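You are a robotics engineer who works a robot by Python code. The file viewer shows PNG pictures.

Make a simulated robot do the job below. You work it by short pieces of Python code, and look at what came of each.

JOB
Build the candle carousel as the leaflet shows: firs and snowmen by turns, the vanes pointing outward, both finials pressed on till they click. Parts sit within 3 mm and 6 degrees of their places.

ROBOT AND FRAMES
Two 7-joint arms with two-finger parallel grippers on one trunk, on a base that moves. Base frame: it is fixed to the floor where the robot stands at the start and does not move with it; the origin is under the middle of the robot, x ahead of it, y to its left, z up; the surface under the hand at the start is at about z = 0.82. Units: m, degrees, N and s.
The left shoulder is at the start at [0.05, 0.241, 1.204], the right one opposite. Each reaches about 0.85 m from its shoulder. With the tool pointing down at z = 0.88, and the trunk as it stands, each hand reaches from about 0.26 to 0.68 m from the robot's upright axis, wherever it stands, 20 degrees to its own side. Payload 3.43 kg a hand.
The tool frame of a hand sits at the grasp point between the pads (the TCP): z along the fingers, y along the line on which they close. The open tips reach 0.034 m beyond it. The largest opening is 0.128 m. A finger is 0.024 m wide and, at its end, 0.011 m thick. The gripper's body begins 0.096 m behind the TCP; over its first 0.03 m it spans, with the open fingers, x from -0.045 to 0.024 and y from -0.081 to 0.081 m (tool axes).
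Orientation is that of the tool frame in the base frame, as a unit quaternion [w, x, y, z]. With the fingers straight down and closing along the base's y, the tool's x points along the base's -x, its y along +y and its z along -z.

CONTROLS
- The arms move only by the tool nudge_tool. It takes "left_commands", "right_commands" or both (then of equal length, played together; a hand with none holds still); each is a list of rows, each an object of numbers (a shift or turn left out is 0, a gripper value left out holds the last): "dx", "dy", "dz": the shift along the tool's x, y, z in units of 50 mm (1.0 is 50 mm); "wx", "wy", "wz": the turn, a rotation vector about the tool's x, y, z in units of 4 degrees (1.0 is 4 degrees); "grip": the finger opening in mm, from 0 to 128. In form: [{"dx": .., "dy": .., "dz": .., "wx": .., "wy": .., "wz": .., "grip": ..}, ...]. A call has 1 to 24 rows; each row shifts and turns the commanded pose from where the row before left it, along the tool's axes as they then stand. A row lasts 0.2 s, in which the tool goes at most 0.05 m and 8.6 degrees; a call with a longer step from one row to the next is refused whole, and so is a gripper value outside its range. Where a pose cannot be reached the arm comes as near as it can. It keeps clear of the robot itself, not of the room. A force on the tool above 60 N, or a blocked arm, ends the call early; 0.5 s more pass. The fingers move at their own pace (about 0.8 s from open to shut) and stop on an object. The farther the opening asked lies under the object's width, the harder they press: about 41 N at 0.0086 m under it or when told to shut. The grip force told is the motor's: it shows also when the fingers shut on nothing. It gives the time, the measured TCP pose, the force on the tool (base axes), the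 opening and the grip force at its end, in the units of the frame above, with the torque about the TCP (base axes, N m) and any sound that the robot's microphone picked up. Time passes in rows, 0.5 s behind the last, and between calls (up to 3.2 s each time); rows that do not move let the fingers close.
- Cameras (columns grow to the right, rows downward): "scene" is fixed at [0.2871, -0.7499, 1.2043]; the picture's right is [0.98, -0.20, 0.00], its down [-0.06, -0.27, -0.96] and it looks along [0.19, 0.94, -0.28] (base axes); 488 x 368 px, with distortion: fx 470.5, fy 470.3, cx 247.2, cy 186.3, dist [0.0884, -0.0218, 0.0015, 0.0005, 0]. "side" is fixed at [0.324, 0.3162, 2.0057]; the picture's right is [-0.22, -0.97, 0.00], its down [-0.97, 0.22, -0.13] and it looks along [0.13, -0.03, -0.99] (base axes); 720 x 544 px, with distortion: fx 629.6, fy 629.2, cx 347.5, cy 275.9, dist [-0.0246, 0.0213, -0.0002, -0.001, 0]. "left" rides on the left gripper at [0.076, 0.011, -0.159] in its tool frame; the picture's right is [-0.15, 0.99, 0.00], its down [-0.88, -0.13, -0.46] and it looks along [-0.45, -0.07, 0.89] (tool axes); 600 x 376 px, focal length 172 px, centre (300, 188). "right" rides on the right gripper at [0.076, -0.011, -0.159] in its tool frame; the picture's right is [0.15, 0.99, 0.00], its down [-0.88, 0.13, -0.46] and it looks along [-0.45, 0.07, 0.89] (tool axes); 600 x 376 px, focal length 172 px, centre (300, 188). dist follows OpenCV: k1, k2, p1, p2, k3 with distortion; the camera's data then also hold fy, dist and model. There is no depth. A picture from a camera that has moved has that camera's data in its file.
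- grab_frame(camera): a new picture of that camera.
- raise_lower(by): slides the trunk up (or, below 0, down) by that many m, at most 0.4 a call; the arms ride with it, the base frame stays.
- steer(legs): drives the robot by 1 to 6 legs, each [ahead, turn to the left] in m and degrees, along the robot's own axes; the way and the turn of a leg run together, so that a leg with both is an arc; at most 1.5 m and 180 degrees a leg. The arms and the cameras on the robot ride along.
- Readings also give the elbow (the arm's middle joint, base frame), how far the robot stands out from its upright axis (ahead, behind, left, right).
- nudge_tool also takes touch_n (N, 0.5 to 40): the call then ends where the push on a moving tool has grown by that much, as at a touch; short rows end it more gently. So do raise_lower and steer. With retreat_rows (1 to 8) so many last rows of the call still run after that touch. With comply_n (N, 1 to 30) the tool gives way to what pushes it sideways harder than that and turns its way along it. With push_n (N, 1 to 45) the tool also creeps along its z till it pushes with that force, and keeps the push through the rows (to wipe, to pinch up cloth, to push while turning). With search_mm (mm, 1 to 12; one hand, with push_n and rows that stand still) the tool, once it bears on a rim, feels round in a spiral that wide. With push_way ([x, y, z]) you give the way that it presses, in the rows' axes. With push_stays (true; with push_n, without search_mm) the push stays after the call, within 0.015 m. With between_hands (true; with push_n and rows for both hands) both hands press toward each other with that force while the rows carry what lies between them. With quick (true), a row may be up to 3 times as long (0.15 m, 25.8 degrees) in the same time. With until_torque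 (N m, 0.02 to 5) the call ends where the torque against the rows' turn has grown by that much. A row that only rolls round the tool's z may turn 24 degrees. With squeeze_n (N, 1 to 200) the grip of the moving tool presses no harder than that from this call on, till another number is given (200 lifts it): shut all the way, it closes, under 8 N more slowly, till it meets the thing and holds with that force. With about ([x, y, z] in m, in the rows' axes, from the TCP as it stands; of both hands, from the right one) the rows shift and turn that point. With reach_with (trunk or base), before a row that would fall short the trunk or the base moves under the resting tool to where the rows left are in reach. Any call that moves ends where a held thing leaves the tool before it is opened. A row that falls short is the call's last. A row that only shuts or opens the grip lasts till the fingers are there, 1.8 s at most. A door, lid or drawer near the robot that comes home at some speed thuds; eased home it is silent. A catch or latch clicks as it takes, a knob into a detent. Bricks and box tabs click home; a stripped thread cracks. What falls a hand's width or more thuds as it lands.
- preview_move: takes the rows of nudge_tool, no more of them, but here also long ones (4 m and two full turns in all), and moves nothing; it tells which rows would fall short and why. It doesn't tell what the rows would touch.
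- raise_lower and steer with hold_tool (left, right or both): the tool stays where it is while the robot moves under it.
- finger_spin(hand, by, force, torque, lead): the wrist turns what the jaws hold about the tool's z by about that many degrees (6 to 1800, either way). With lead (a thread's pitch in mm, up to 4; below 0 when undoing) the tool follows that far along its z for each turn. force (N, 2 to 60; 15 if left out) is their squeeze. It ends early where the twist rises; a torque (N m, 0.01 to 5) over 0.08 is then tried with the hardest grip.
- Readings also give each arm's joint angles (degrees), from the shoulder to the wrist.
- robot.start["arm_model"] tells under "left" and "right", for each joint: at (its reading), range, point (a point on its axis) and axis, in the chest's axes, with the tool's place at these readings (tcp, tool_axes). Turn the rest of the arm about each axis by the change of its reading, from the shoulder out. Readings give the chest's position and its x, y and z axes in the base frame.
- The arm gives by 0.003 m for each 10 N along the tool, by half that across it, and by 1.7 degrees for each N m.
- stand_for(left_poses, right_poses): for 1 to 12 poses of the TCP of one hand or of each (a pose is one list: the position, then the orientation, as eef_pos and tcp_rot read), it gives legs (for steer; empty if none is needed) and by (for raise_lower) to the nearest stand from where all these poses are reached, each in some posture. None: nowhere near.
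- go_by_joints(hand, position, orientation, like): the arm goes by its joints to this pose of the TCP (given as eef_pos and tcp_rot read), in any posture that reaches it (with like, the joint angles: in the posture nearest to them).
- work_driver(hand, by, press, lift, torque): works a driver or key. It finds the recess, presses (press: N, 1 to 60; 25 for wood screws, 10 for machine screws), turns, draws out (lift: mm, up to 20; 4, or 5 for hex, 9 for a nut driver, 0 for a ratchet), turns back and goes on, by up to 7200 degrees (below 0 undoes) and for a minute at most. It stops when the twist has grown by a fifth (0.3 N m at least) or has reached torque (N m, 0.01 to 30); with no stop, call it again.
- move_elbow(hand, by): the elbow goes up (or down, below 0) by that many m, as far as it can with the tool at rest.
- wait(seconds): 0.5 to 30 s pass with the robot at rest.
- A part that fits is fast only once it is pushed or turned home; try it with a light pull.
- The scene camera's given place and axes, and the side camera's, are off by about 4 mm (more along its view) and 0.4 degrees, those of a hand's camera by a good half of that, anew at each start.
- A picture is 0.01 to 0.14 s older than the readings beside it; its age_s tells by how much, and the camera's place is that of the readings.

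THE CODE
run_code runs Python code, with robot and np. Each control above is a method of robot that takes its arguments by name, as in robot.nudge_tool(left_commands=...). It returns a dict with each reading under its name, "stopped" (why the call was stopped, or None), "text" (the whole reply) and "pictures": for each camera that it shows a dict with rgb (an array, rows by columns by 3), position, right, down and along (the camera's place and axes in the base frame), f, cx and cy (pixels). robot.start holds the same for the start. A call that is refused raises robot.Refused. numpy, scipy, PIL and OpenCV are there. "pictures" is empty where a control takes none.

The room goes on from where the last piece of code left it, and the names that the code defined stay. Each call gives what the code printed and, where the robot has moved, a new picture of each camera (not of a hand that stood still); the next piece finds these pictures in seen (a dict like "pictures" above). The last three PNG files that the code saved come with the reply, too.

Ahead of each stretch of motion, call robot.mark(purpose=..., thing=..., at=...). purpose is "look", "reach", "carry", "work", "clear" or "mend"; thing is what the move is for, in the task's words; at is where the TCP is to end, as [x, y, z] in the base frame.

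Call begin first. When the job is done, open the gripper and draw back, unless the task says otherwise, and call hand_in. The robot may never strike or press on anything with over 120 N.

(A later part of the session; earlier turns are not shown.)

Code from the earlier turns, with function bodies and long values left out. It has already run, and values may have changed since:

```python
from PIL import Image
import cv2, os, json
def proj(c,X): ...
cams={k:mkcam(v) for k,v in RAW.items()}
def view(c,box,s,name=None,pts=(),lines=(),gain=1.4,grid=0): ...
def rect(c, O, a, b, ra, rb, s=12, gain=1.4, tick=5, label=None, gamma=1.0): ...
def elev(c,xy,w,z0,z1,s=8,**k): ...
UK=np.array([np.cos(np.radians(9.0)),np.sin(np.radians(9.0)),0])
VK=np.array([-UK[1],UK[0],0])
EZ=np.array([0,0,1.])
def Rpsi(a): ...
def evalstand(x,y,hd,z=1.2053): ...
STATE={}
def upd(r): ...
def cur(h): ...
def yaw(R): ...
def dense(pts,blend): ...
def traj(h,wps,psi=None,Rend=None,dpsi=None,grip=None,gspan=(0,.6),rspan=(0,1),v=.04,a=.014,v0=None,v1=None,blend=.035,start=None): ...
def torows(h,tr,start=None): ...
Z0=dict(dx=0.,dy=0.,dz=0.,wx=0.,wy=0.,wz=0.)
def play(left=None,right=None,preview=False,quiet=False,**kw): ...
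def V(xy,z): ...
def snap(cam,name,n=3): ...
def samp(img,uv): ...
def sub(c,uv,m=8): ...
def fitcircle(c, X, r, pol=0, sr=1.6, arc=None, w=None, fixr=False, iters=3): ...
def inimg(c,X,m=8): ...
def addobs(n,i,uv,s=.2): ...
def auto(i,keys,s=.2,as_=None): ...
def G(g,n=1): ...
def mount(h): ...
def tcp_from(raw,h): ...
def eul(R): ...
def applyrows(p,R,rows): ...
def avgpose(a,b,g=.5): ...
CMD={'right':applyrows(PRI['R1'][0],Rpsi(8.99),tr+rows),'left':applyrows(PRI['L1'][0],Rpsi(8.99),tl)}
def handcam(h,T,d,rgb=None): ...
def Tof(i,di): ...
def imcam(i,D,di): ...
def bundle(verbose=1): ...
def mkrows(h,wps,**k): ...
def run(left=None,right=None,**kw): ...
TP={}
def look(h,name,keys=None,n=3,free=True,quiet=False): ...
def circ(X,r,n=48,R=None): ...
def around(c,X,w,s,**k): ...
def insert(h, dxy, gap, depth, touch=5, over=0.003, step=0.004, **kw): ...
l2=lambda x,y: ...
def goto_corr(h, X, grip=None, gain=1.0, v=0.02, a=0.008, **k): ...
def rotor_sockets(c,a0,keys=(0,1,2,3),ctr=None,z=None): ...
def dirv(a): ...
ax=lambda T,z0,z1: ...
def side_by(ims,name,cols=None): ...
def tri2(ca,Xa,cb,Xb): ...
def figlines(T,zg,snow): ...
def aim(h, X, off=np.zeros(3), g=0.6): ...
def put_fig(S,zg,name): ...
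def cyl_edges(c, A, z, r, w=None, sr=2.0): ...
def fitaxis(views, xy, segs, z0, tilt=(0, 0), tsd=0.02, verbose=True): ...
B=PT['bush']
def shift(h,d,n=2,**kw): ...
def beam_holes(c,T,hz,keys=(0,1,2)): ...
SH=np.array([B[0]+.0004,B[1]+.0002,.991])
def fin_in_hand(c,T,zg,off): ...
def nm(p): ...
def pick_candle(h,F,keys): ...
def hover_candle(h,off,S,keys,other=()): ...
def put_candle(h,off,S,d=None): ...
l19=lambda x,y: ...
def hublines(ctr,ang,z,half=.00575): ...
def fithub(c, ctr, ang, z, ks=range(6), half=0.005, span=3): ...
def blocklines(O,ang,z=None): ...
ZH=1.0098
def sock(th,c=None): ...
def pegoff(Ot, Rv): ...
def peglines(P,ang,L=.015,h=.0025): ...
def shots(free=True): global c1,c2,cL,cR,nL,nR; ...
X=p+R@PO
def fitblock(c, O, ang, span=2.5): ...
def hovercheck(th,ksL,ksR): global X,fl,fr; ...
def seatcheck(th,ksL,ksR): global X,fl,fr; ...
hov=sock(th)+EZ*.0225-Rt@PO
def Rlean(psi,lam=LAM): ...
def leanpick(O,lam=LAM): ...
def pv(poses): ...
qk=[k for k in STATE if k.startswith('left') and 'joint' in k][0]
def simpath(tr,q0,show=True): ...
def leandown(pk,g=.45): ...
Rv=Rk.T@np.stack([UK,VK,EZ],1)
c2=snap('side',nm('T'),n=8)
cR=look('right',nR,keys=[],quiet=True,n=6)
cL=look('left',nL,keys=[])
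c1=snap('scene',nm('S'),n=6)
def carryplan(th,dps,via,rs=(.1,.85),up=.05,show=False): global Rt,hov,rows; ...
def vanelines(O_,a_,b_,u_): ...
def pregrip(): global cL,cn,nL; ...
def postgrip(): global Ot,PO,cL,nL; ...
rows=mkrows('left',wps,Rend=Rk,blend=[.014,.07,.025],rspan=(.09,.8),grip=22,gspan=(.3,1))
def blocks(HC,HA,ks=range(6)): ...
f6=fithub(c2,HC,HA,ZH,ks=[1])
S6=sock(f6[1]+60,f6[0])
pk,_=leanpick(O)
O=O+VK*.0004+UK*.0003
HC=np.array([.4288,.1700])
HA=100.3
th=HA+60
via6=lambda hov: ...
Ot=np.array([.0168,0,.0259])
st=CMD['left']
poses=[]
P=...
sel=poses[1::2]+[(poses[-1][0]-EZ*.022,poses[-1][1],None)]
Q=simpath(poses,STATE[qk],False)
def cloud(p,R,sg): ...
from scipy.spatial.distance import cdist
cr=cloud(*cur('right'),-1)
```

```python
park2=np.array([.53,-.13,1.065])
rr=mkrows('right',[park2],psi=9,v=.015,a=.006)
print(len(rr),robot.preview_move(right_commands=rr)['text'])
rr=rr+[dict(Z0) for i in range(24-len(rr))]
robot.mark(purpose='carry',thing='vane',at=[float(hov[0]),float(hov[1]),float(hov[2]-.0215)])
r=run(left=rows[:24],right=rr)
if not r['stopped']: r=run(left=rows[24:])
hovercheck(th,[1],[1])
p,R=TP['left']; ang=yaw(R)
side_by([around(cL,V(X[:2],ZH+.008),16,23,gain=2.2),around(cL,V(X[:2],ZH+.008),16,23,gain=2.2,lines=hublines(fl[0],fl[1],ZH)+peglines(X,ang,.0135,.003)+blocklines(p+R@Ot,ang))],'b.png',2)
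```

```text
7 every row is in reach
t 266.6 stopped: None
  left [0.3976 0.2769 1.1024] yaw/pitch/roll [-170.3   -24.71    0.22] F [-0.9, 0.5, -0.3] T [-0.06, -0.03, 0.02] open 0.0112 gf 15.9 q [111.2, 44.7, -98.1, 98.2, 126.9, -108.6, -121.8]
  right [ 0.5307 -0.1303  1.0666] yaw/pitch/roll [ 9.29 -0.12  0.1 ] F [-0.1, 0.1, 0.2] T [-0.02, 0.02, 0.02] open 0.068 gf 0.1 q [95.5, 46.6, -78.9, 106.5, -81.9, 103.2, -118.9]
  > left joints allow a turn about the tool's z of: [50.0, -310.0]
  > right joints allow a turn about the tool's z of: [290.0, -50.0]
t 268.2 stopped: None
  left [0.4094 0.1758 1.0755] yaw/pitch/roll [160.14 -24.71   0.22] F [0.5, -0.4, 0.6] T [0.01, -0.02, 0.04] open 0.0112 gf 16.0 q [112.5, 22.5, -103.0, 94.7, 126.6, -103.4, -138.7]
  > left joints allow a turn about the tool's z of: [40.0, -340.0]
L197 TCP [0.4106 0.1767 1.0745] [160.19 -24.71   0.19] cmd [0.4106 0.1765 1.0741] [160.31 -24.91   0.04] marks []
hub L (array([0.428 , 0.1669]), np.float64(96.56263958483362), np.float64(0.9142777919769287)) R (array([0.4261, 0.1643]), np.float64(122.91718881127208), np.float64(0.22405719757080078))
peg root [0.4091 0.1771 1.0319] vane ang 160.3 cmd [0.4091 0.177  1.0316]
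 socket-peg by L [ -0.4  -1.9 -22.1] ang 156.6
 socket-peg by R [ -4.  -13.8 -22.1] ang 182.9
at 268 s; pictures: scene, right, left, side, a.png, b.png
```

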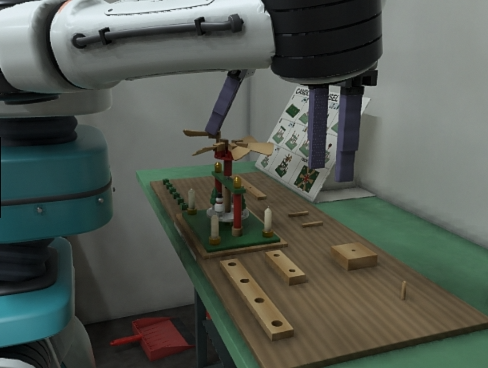

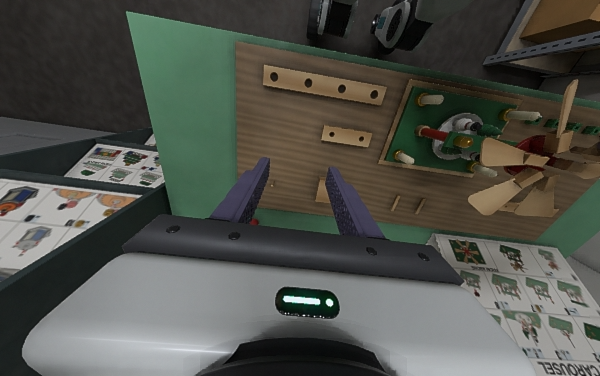

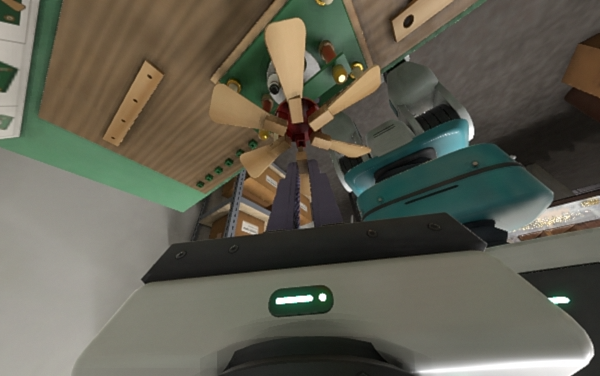

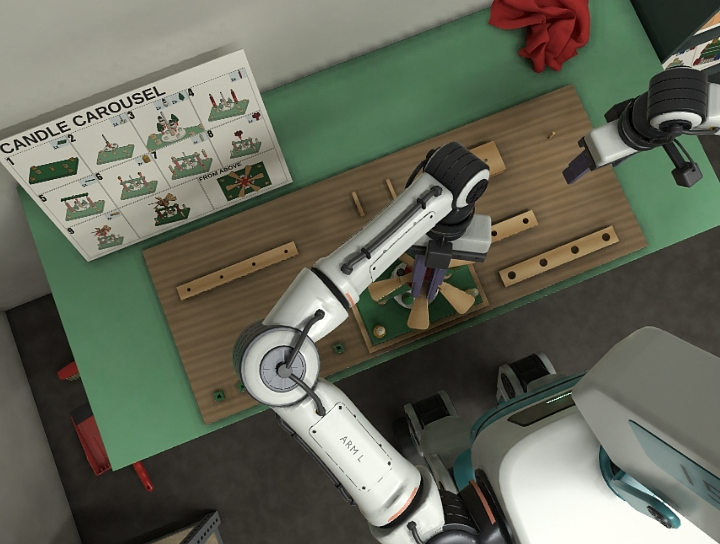

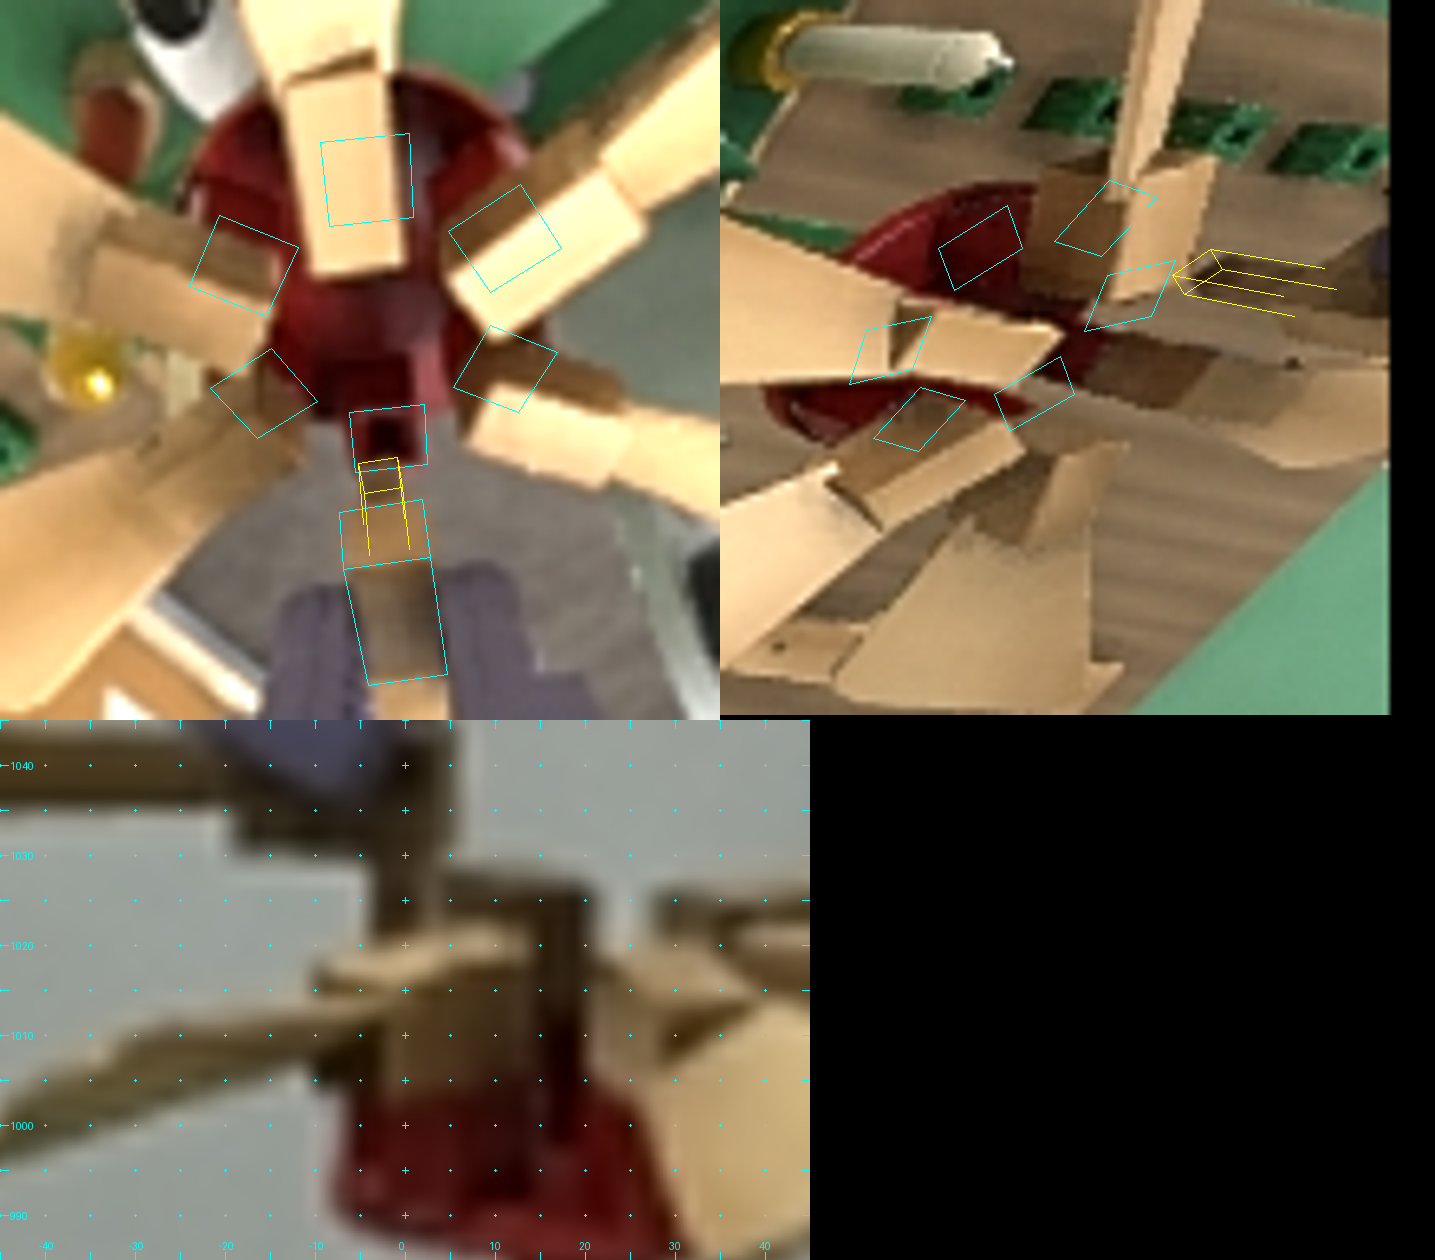

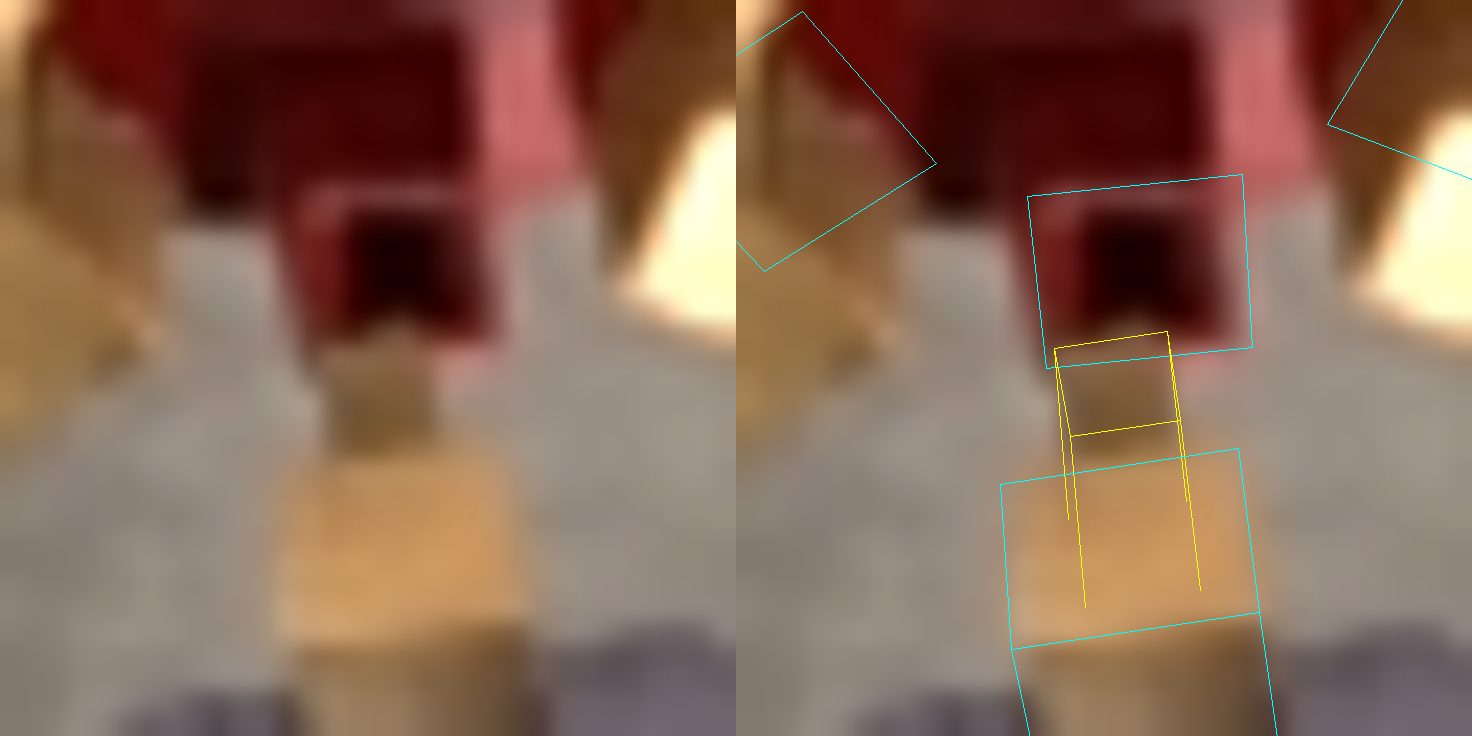

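```python
r=insert('left',[-.0004,-.0010],.007,.0145,touch=3,over=.003,step=.003)
seatcheck(th,[1],[3])
```

```text
t 270.3 stopped: stopped in row 8 (left hand): the force on the tool changed by as much as was asked; the commanded pose now lies on the row's line, as far along as the tool got
  left [0.4102 0.1763 1.0539] yaw/pitch/roll [160.11 -24.69   0.35] F [-0.2, -0.2, 0.1] T [0.02, -0.02, 0.01] open 0.0112 gf 15.6 q [110.1, 22.7, -103.4, 95.7, 124.5, -101.6, -138.2]
  > left joints allow a turn about the tool's z of: [40.0, -340.0]
  > stopped in row 8 (left hand): the force on the tool changed by as much as was asked; the commanded pose now lies on the row's line, as far along as the tool got
  went down 20.6 mm (seat expected at 21.5)
L201 TCP [0.4107 0.1754 1.0541] [160.2  -24.68   0.33] cmd [0.4102 0.1758 1.0539] [160.23 -24.8    0.16] marks []
hub L (array([0.4259, 0.17  ]), np.float64(108.23262168668903), np.float64(0.24253463745117188))
peg root [0.4092 0.1757 1.0115] socket-peg [-3.9 -1.5 -1.7]
at 270 s; pictures: scene, left, side, a.png
```

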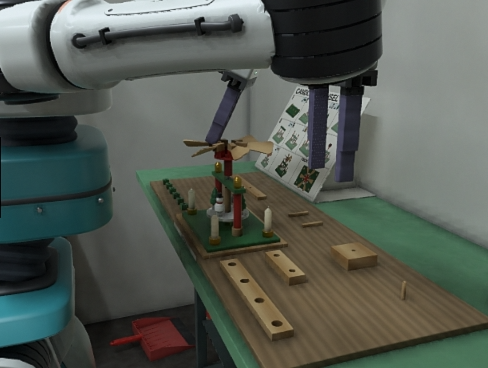

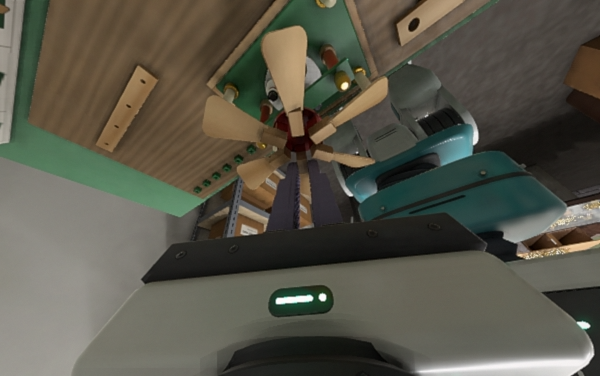

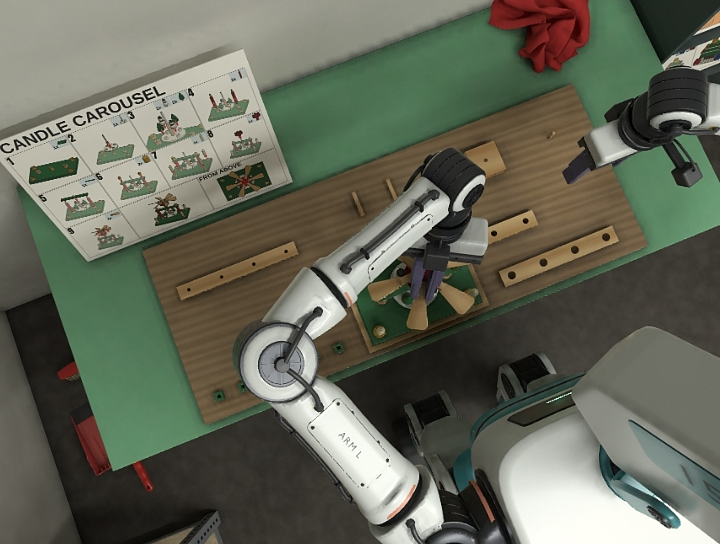

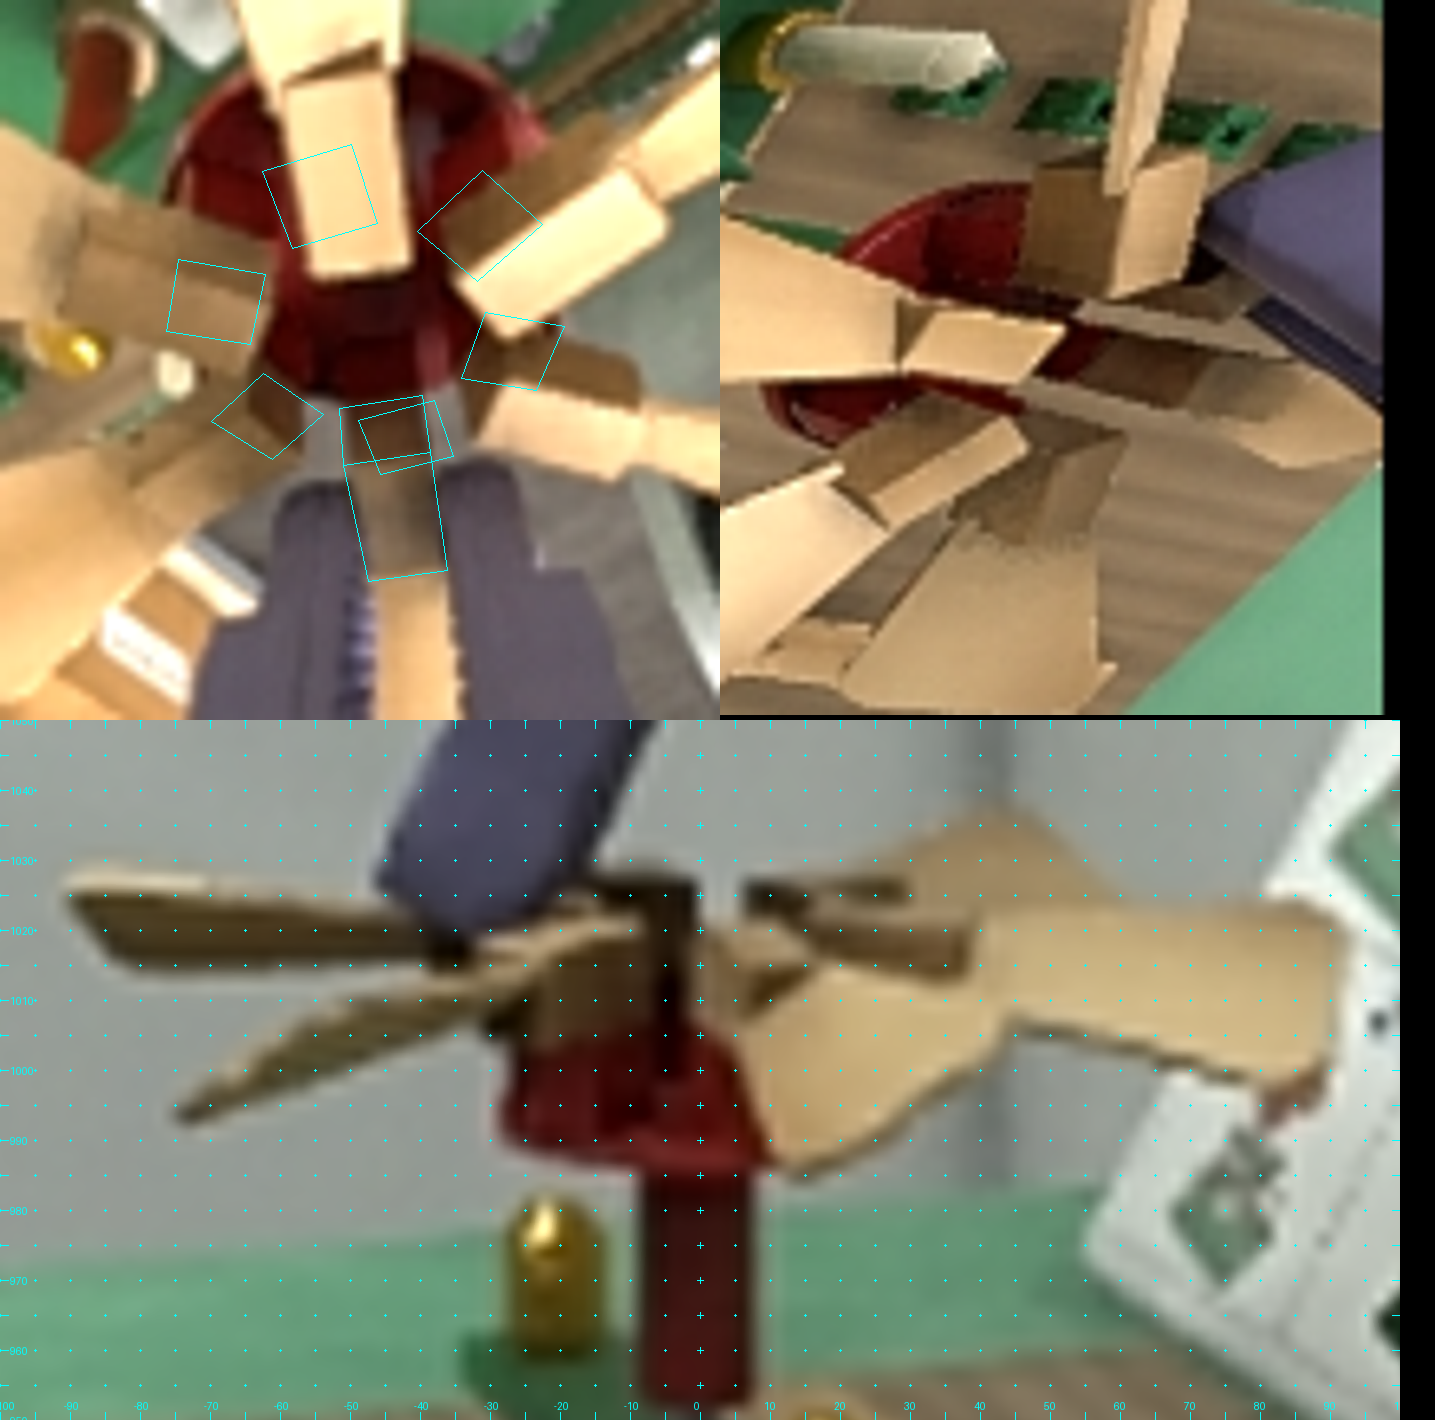

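```python
p0=CMD['left'][0]; end=np.array([.37,.44,1.07])
rows=mkrows('left',[p0+[0,0,.048],np.array([.385,.33,1.10]),end],Rend=Rpsi(-171),blend=[.014,.05],rspan=(.14,.95),grip=70,gspan=(.35,1))
t=robot.preview_move(left_commands=rows)['text']; print(len(rows),t)
assert 'every row' in t
robot.mark(purpose='clear',thing='vane',at=[float(x) for x in end])
r=run(left=G(15.5))
r=run(left=rows)
shots()
around(c2,V(HC,ZH-.05),90,6).save('a.png')
side_by([around(cL,V(HC,.96),95,4.5),around(cR,V(HC,.96),95,4.5)],'b.png',2)
elev(c1,HC,130,820,1060,5.5).save('c.png')
```

```text
11 every row is in reach
t 270.9 stopped: None
  left [0.4104 0.1763 1.0537] yaw/pitch/roll [160.21 -25.13   0.4 ] F [0.1, -0.1, -0.3] T [0.01, 0.02, 0.02] open 0.0154 gf 0.1 q [109.9, 22.4, -103.5, 95.2, 124.8, -101.9, -138.5]
  > left joints allow a turn about the tool's z of: [40.0, -340.0]
t 273.8 stopped: None
  left [0.369  0.442  1.0706] yaw/pitch/roll [-171.05   -0.32   -0.26] F [0.3, -0.1, -0.5] T [-0.02, 0.01, 0.03] open 0.0705 gf 0.1 q [119.9, 79.4, -103.1, 115.4, 102.1, -102.8, -143.3]
  > left joints allow a turn about the tool's z of: [30.0, -310.0]
L205 TCP [0.3695 0.4417 1.0712] [-171.09   -0.36   -0.26] cmd [0.3698 0.4404 1.07  ] [-171.     -0.1    -0.03] marks []
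at 274 s; pictures: scene, left, side, a.png, b.png, c.png
```

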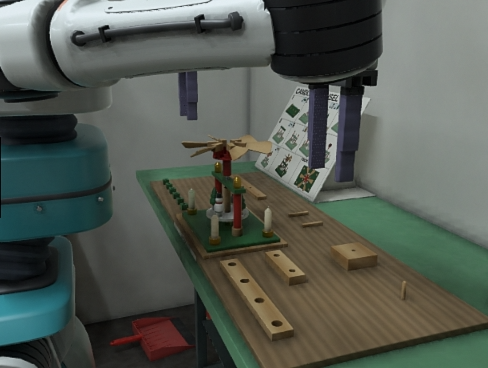

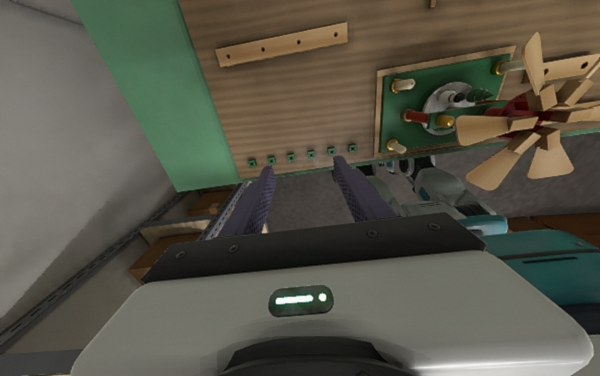

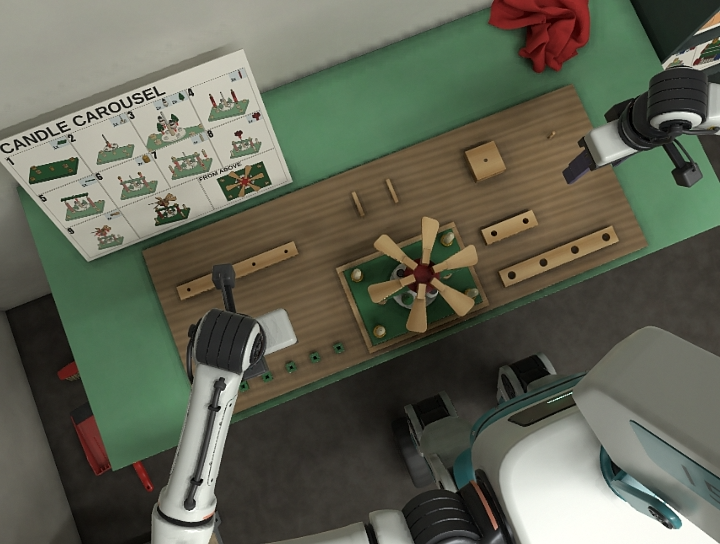

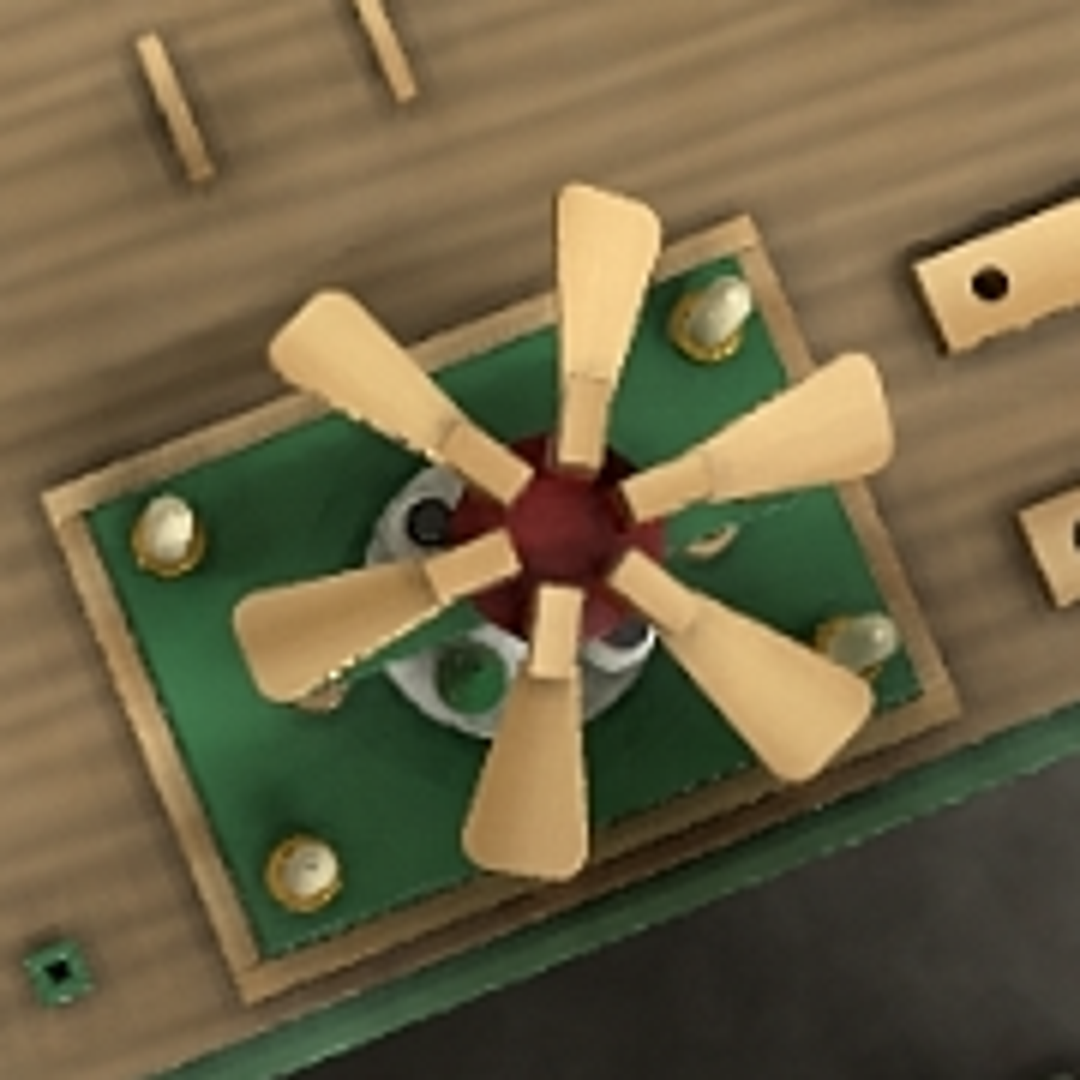

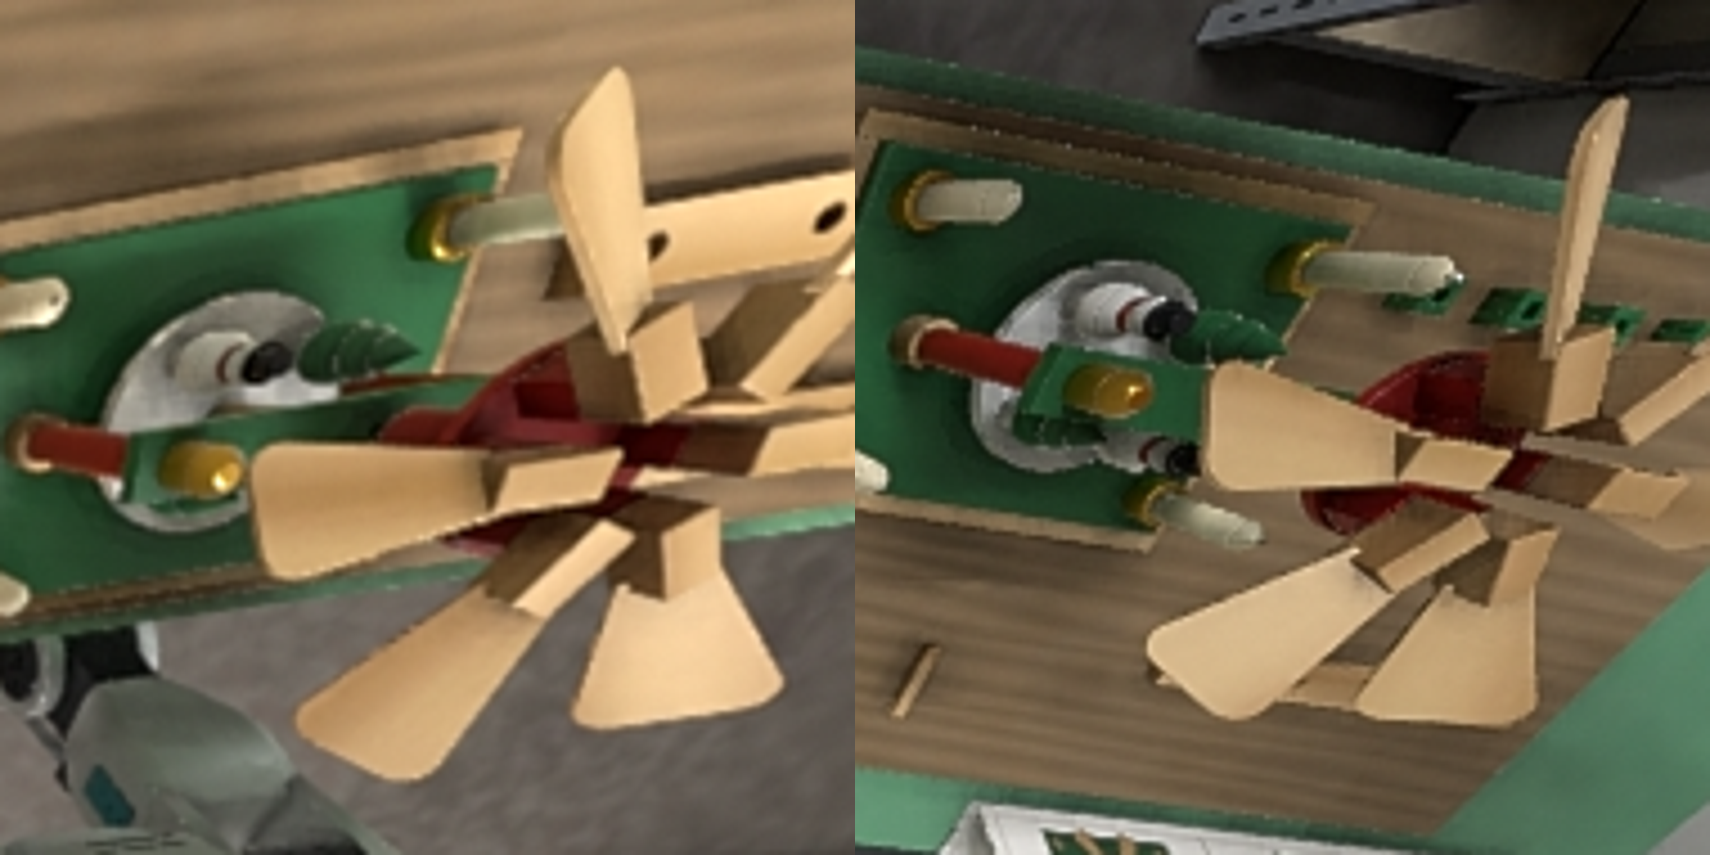

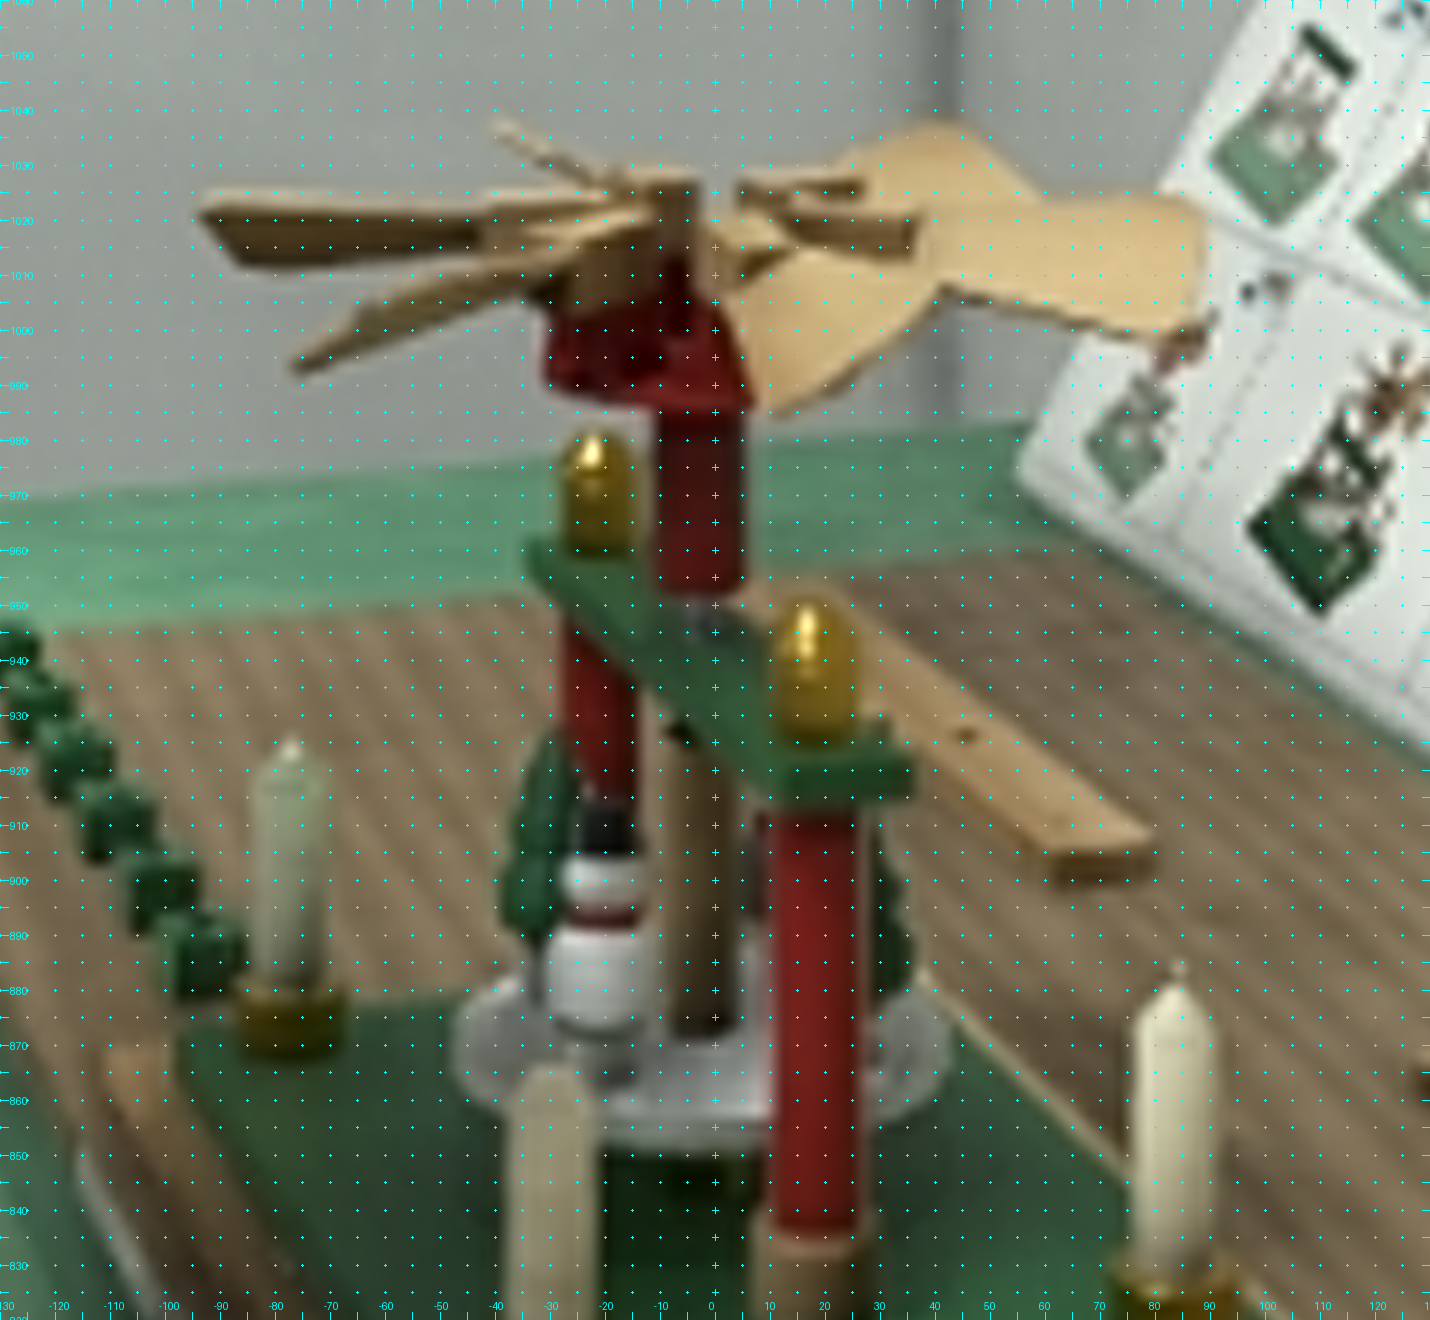

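```python
c2=snap('side',nm('T'),n=6)
# vane directions from above: wood-coloured pixels in a plan view
s=6; im=np.asarray(rect(c2,V(SH[:2],1.014),[1,0,0],[0,1,0],(-110,110),(-110,110),s,gain=1.0),float) if False else None
gx=np.arange(-.1,.1001,.0005); XX,YY=np.meshgrid(gx,gx)
P=np.stack([XX.ravel()+SH[0],YY.ravel()+SH[1],np.full(XX.size,1.0135)],1)
uv=(proj(c2,P)-.5).astype(np.float32).reshape(*XX.shape,2); I=cv2.remap(np.asarray(c2['rgb'],np.float32),uv[...,0],uv[...,1],cv2.INTER_CUBIC)
Image.fromarray(np.clip(I[::-1]*1.3,0,255).astype(np.uint8)).resize((802,802),Image.BICUBIC).save('/tmp/plan.png')
HC=np.array([.4259,.1702]); HA=100.5
def blocks2(HC,HA,droop=2.):
    L=[]
    for k in range(6):
        a=dirv(HA+60*k); b=dirv(HA+60*k+90); d=np.radians(droop); a2=a*np.cos(d)-EZ*np.sin(d); u2=EZ*np.cos(d)+a*np.sin(d)
        root=V(HC,ZH)+a*.021
        Q=lambda u,t,h:root+a2*(u-.006)+b*t+u2*h
        L.append(np.array([Q(0,.006,.012),Q(.024,.006,.012),Q(.024,-.006,.012),Q(0,-.006,.012),Q(0,.006,.012)]))
    return L
Lb=blocks2(HC,HA)
side_by([around(cL,V(HC,ZH+.01),48,8,lines=Lb),around(cR,V(HC,ZH+.01),48,8,lines=Lb),around(c2,V(HC,ZH+.01),32,12,lines=Lb),around(c1,V(HC,ZH+.01),32,12,lines=Lb)],'a.png',2)
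side_by([around(cams['T_h4'],V(B[:2],.88),40,9),around(c2,V(B[:2],.88),40,9),Image.open('/tmp/plan.png').resize((720,720)),view(c2,(205,150,295,215),8)],'b.png',2)
```

```text
at 274 s; pictures: plan.png, a.png, b.png
```

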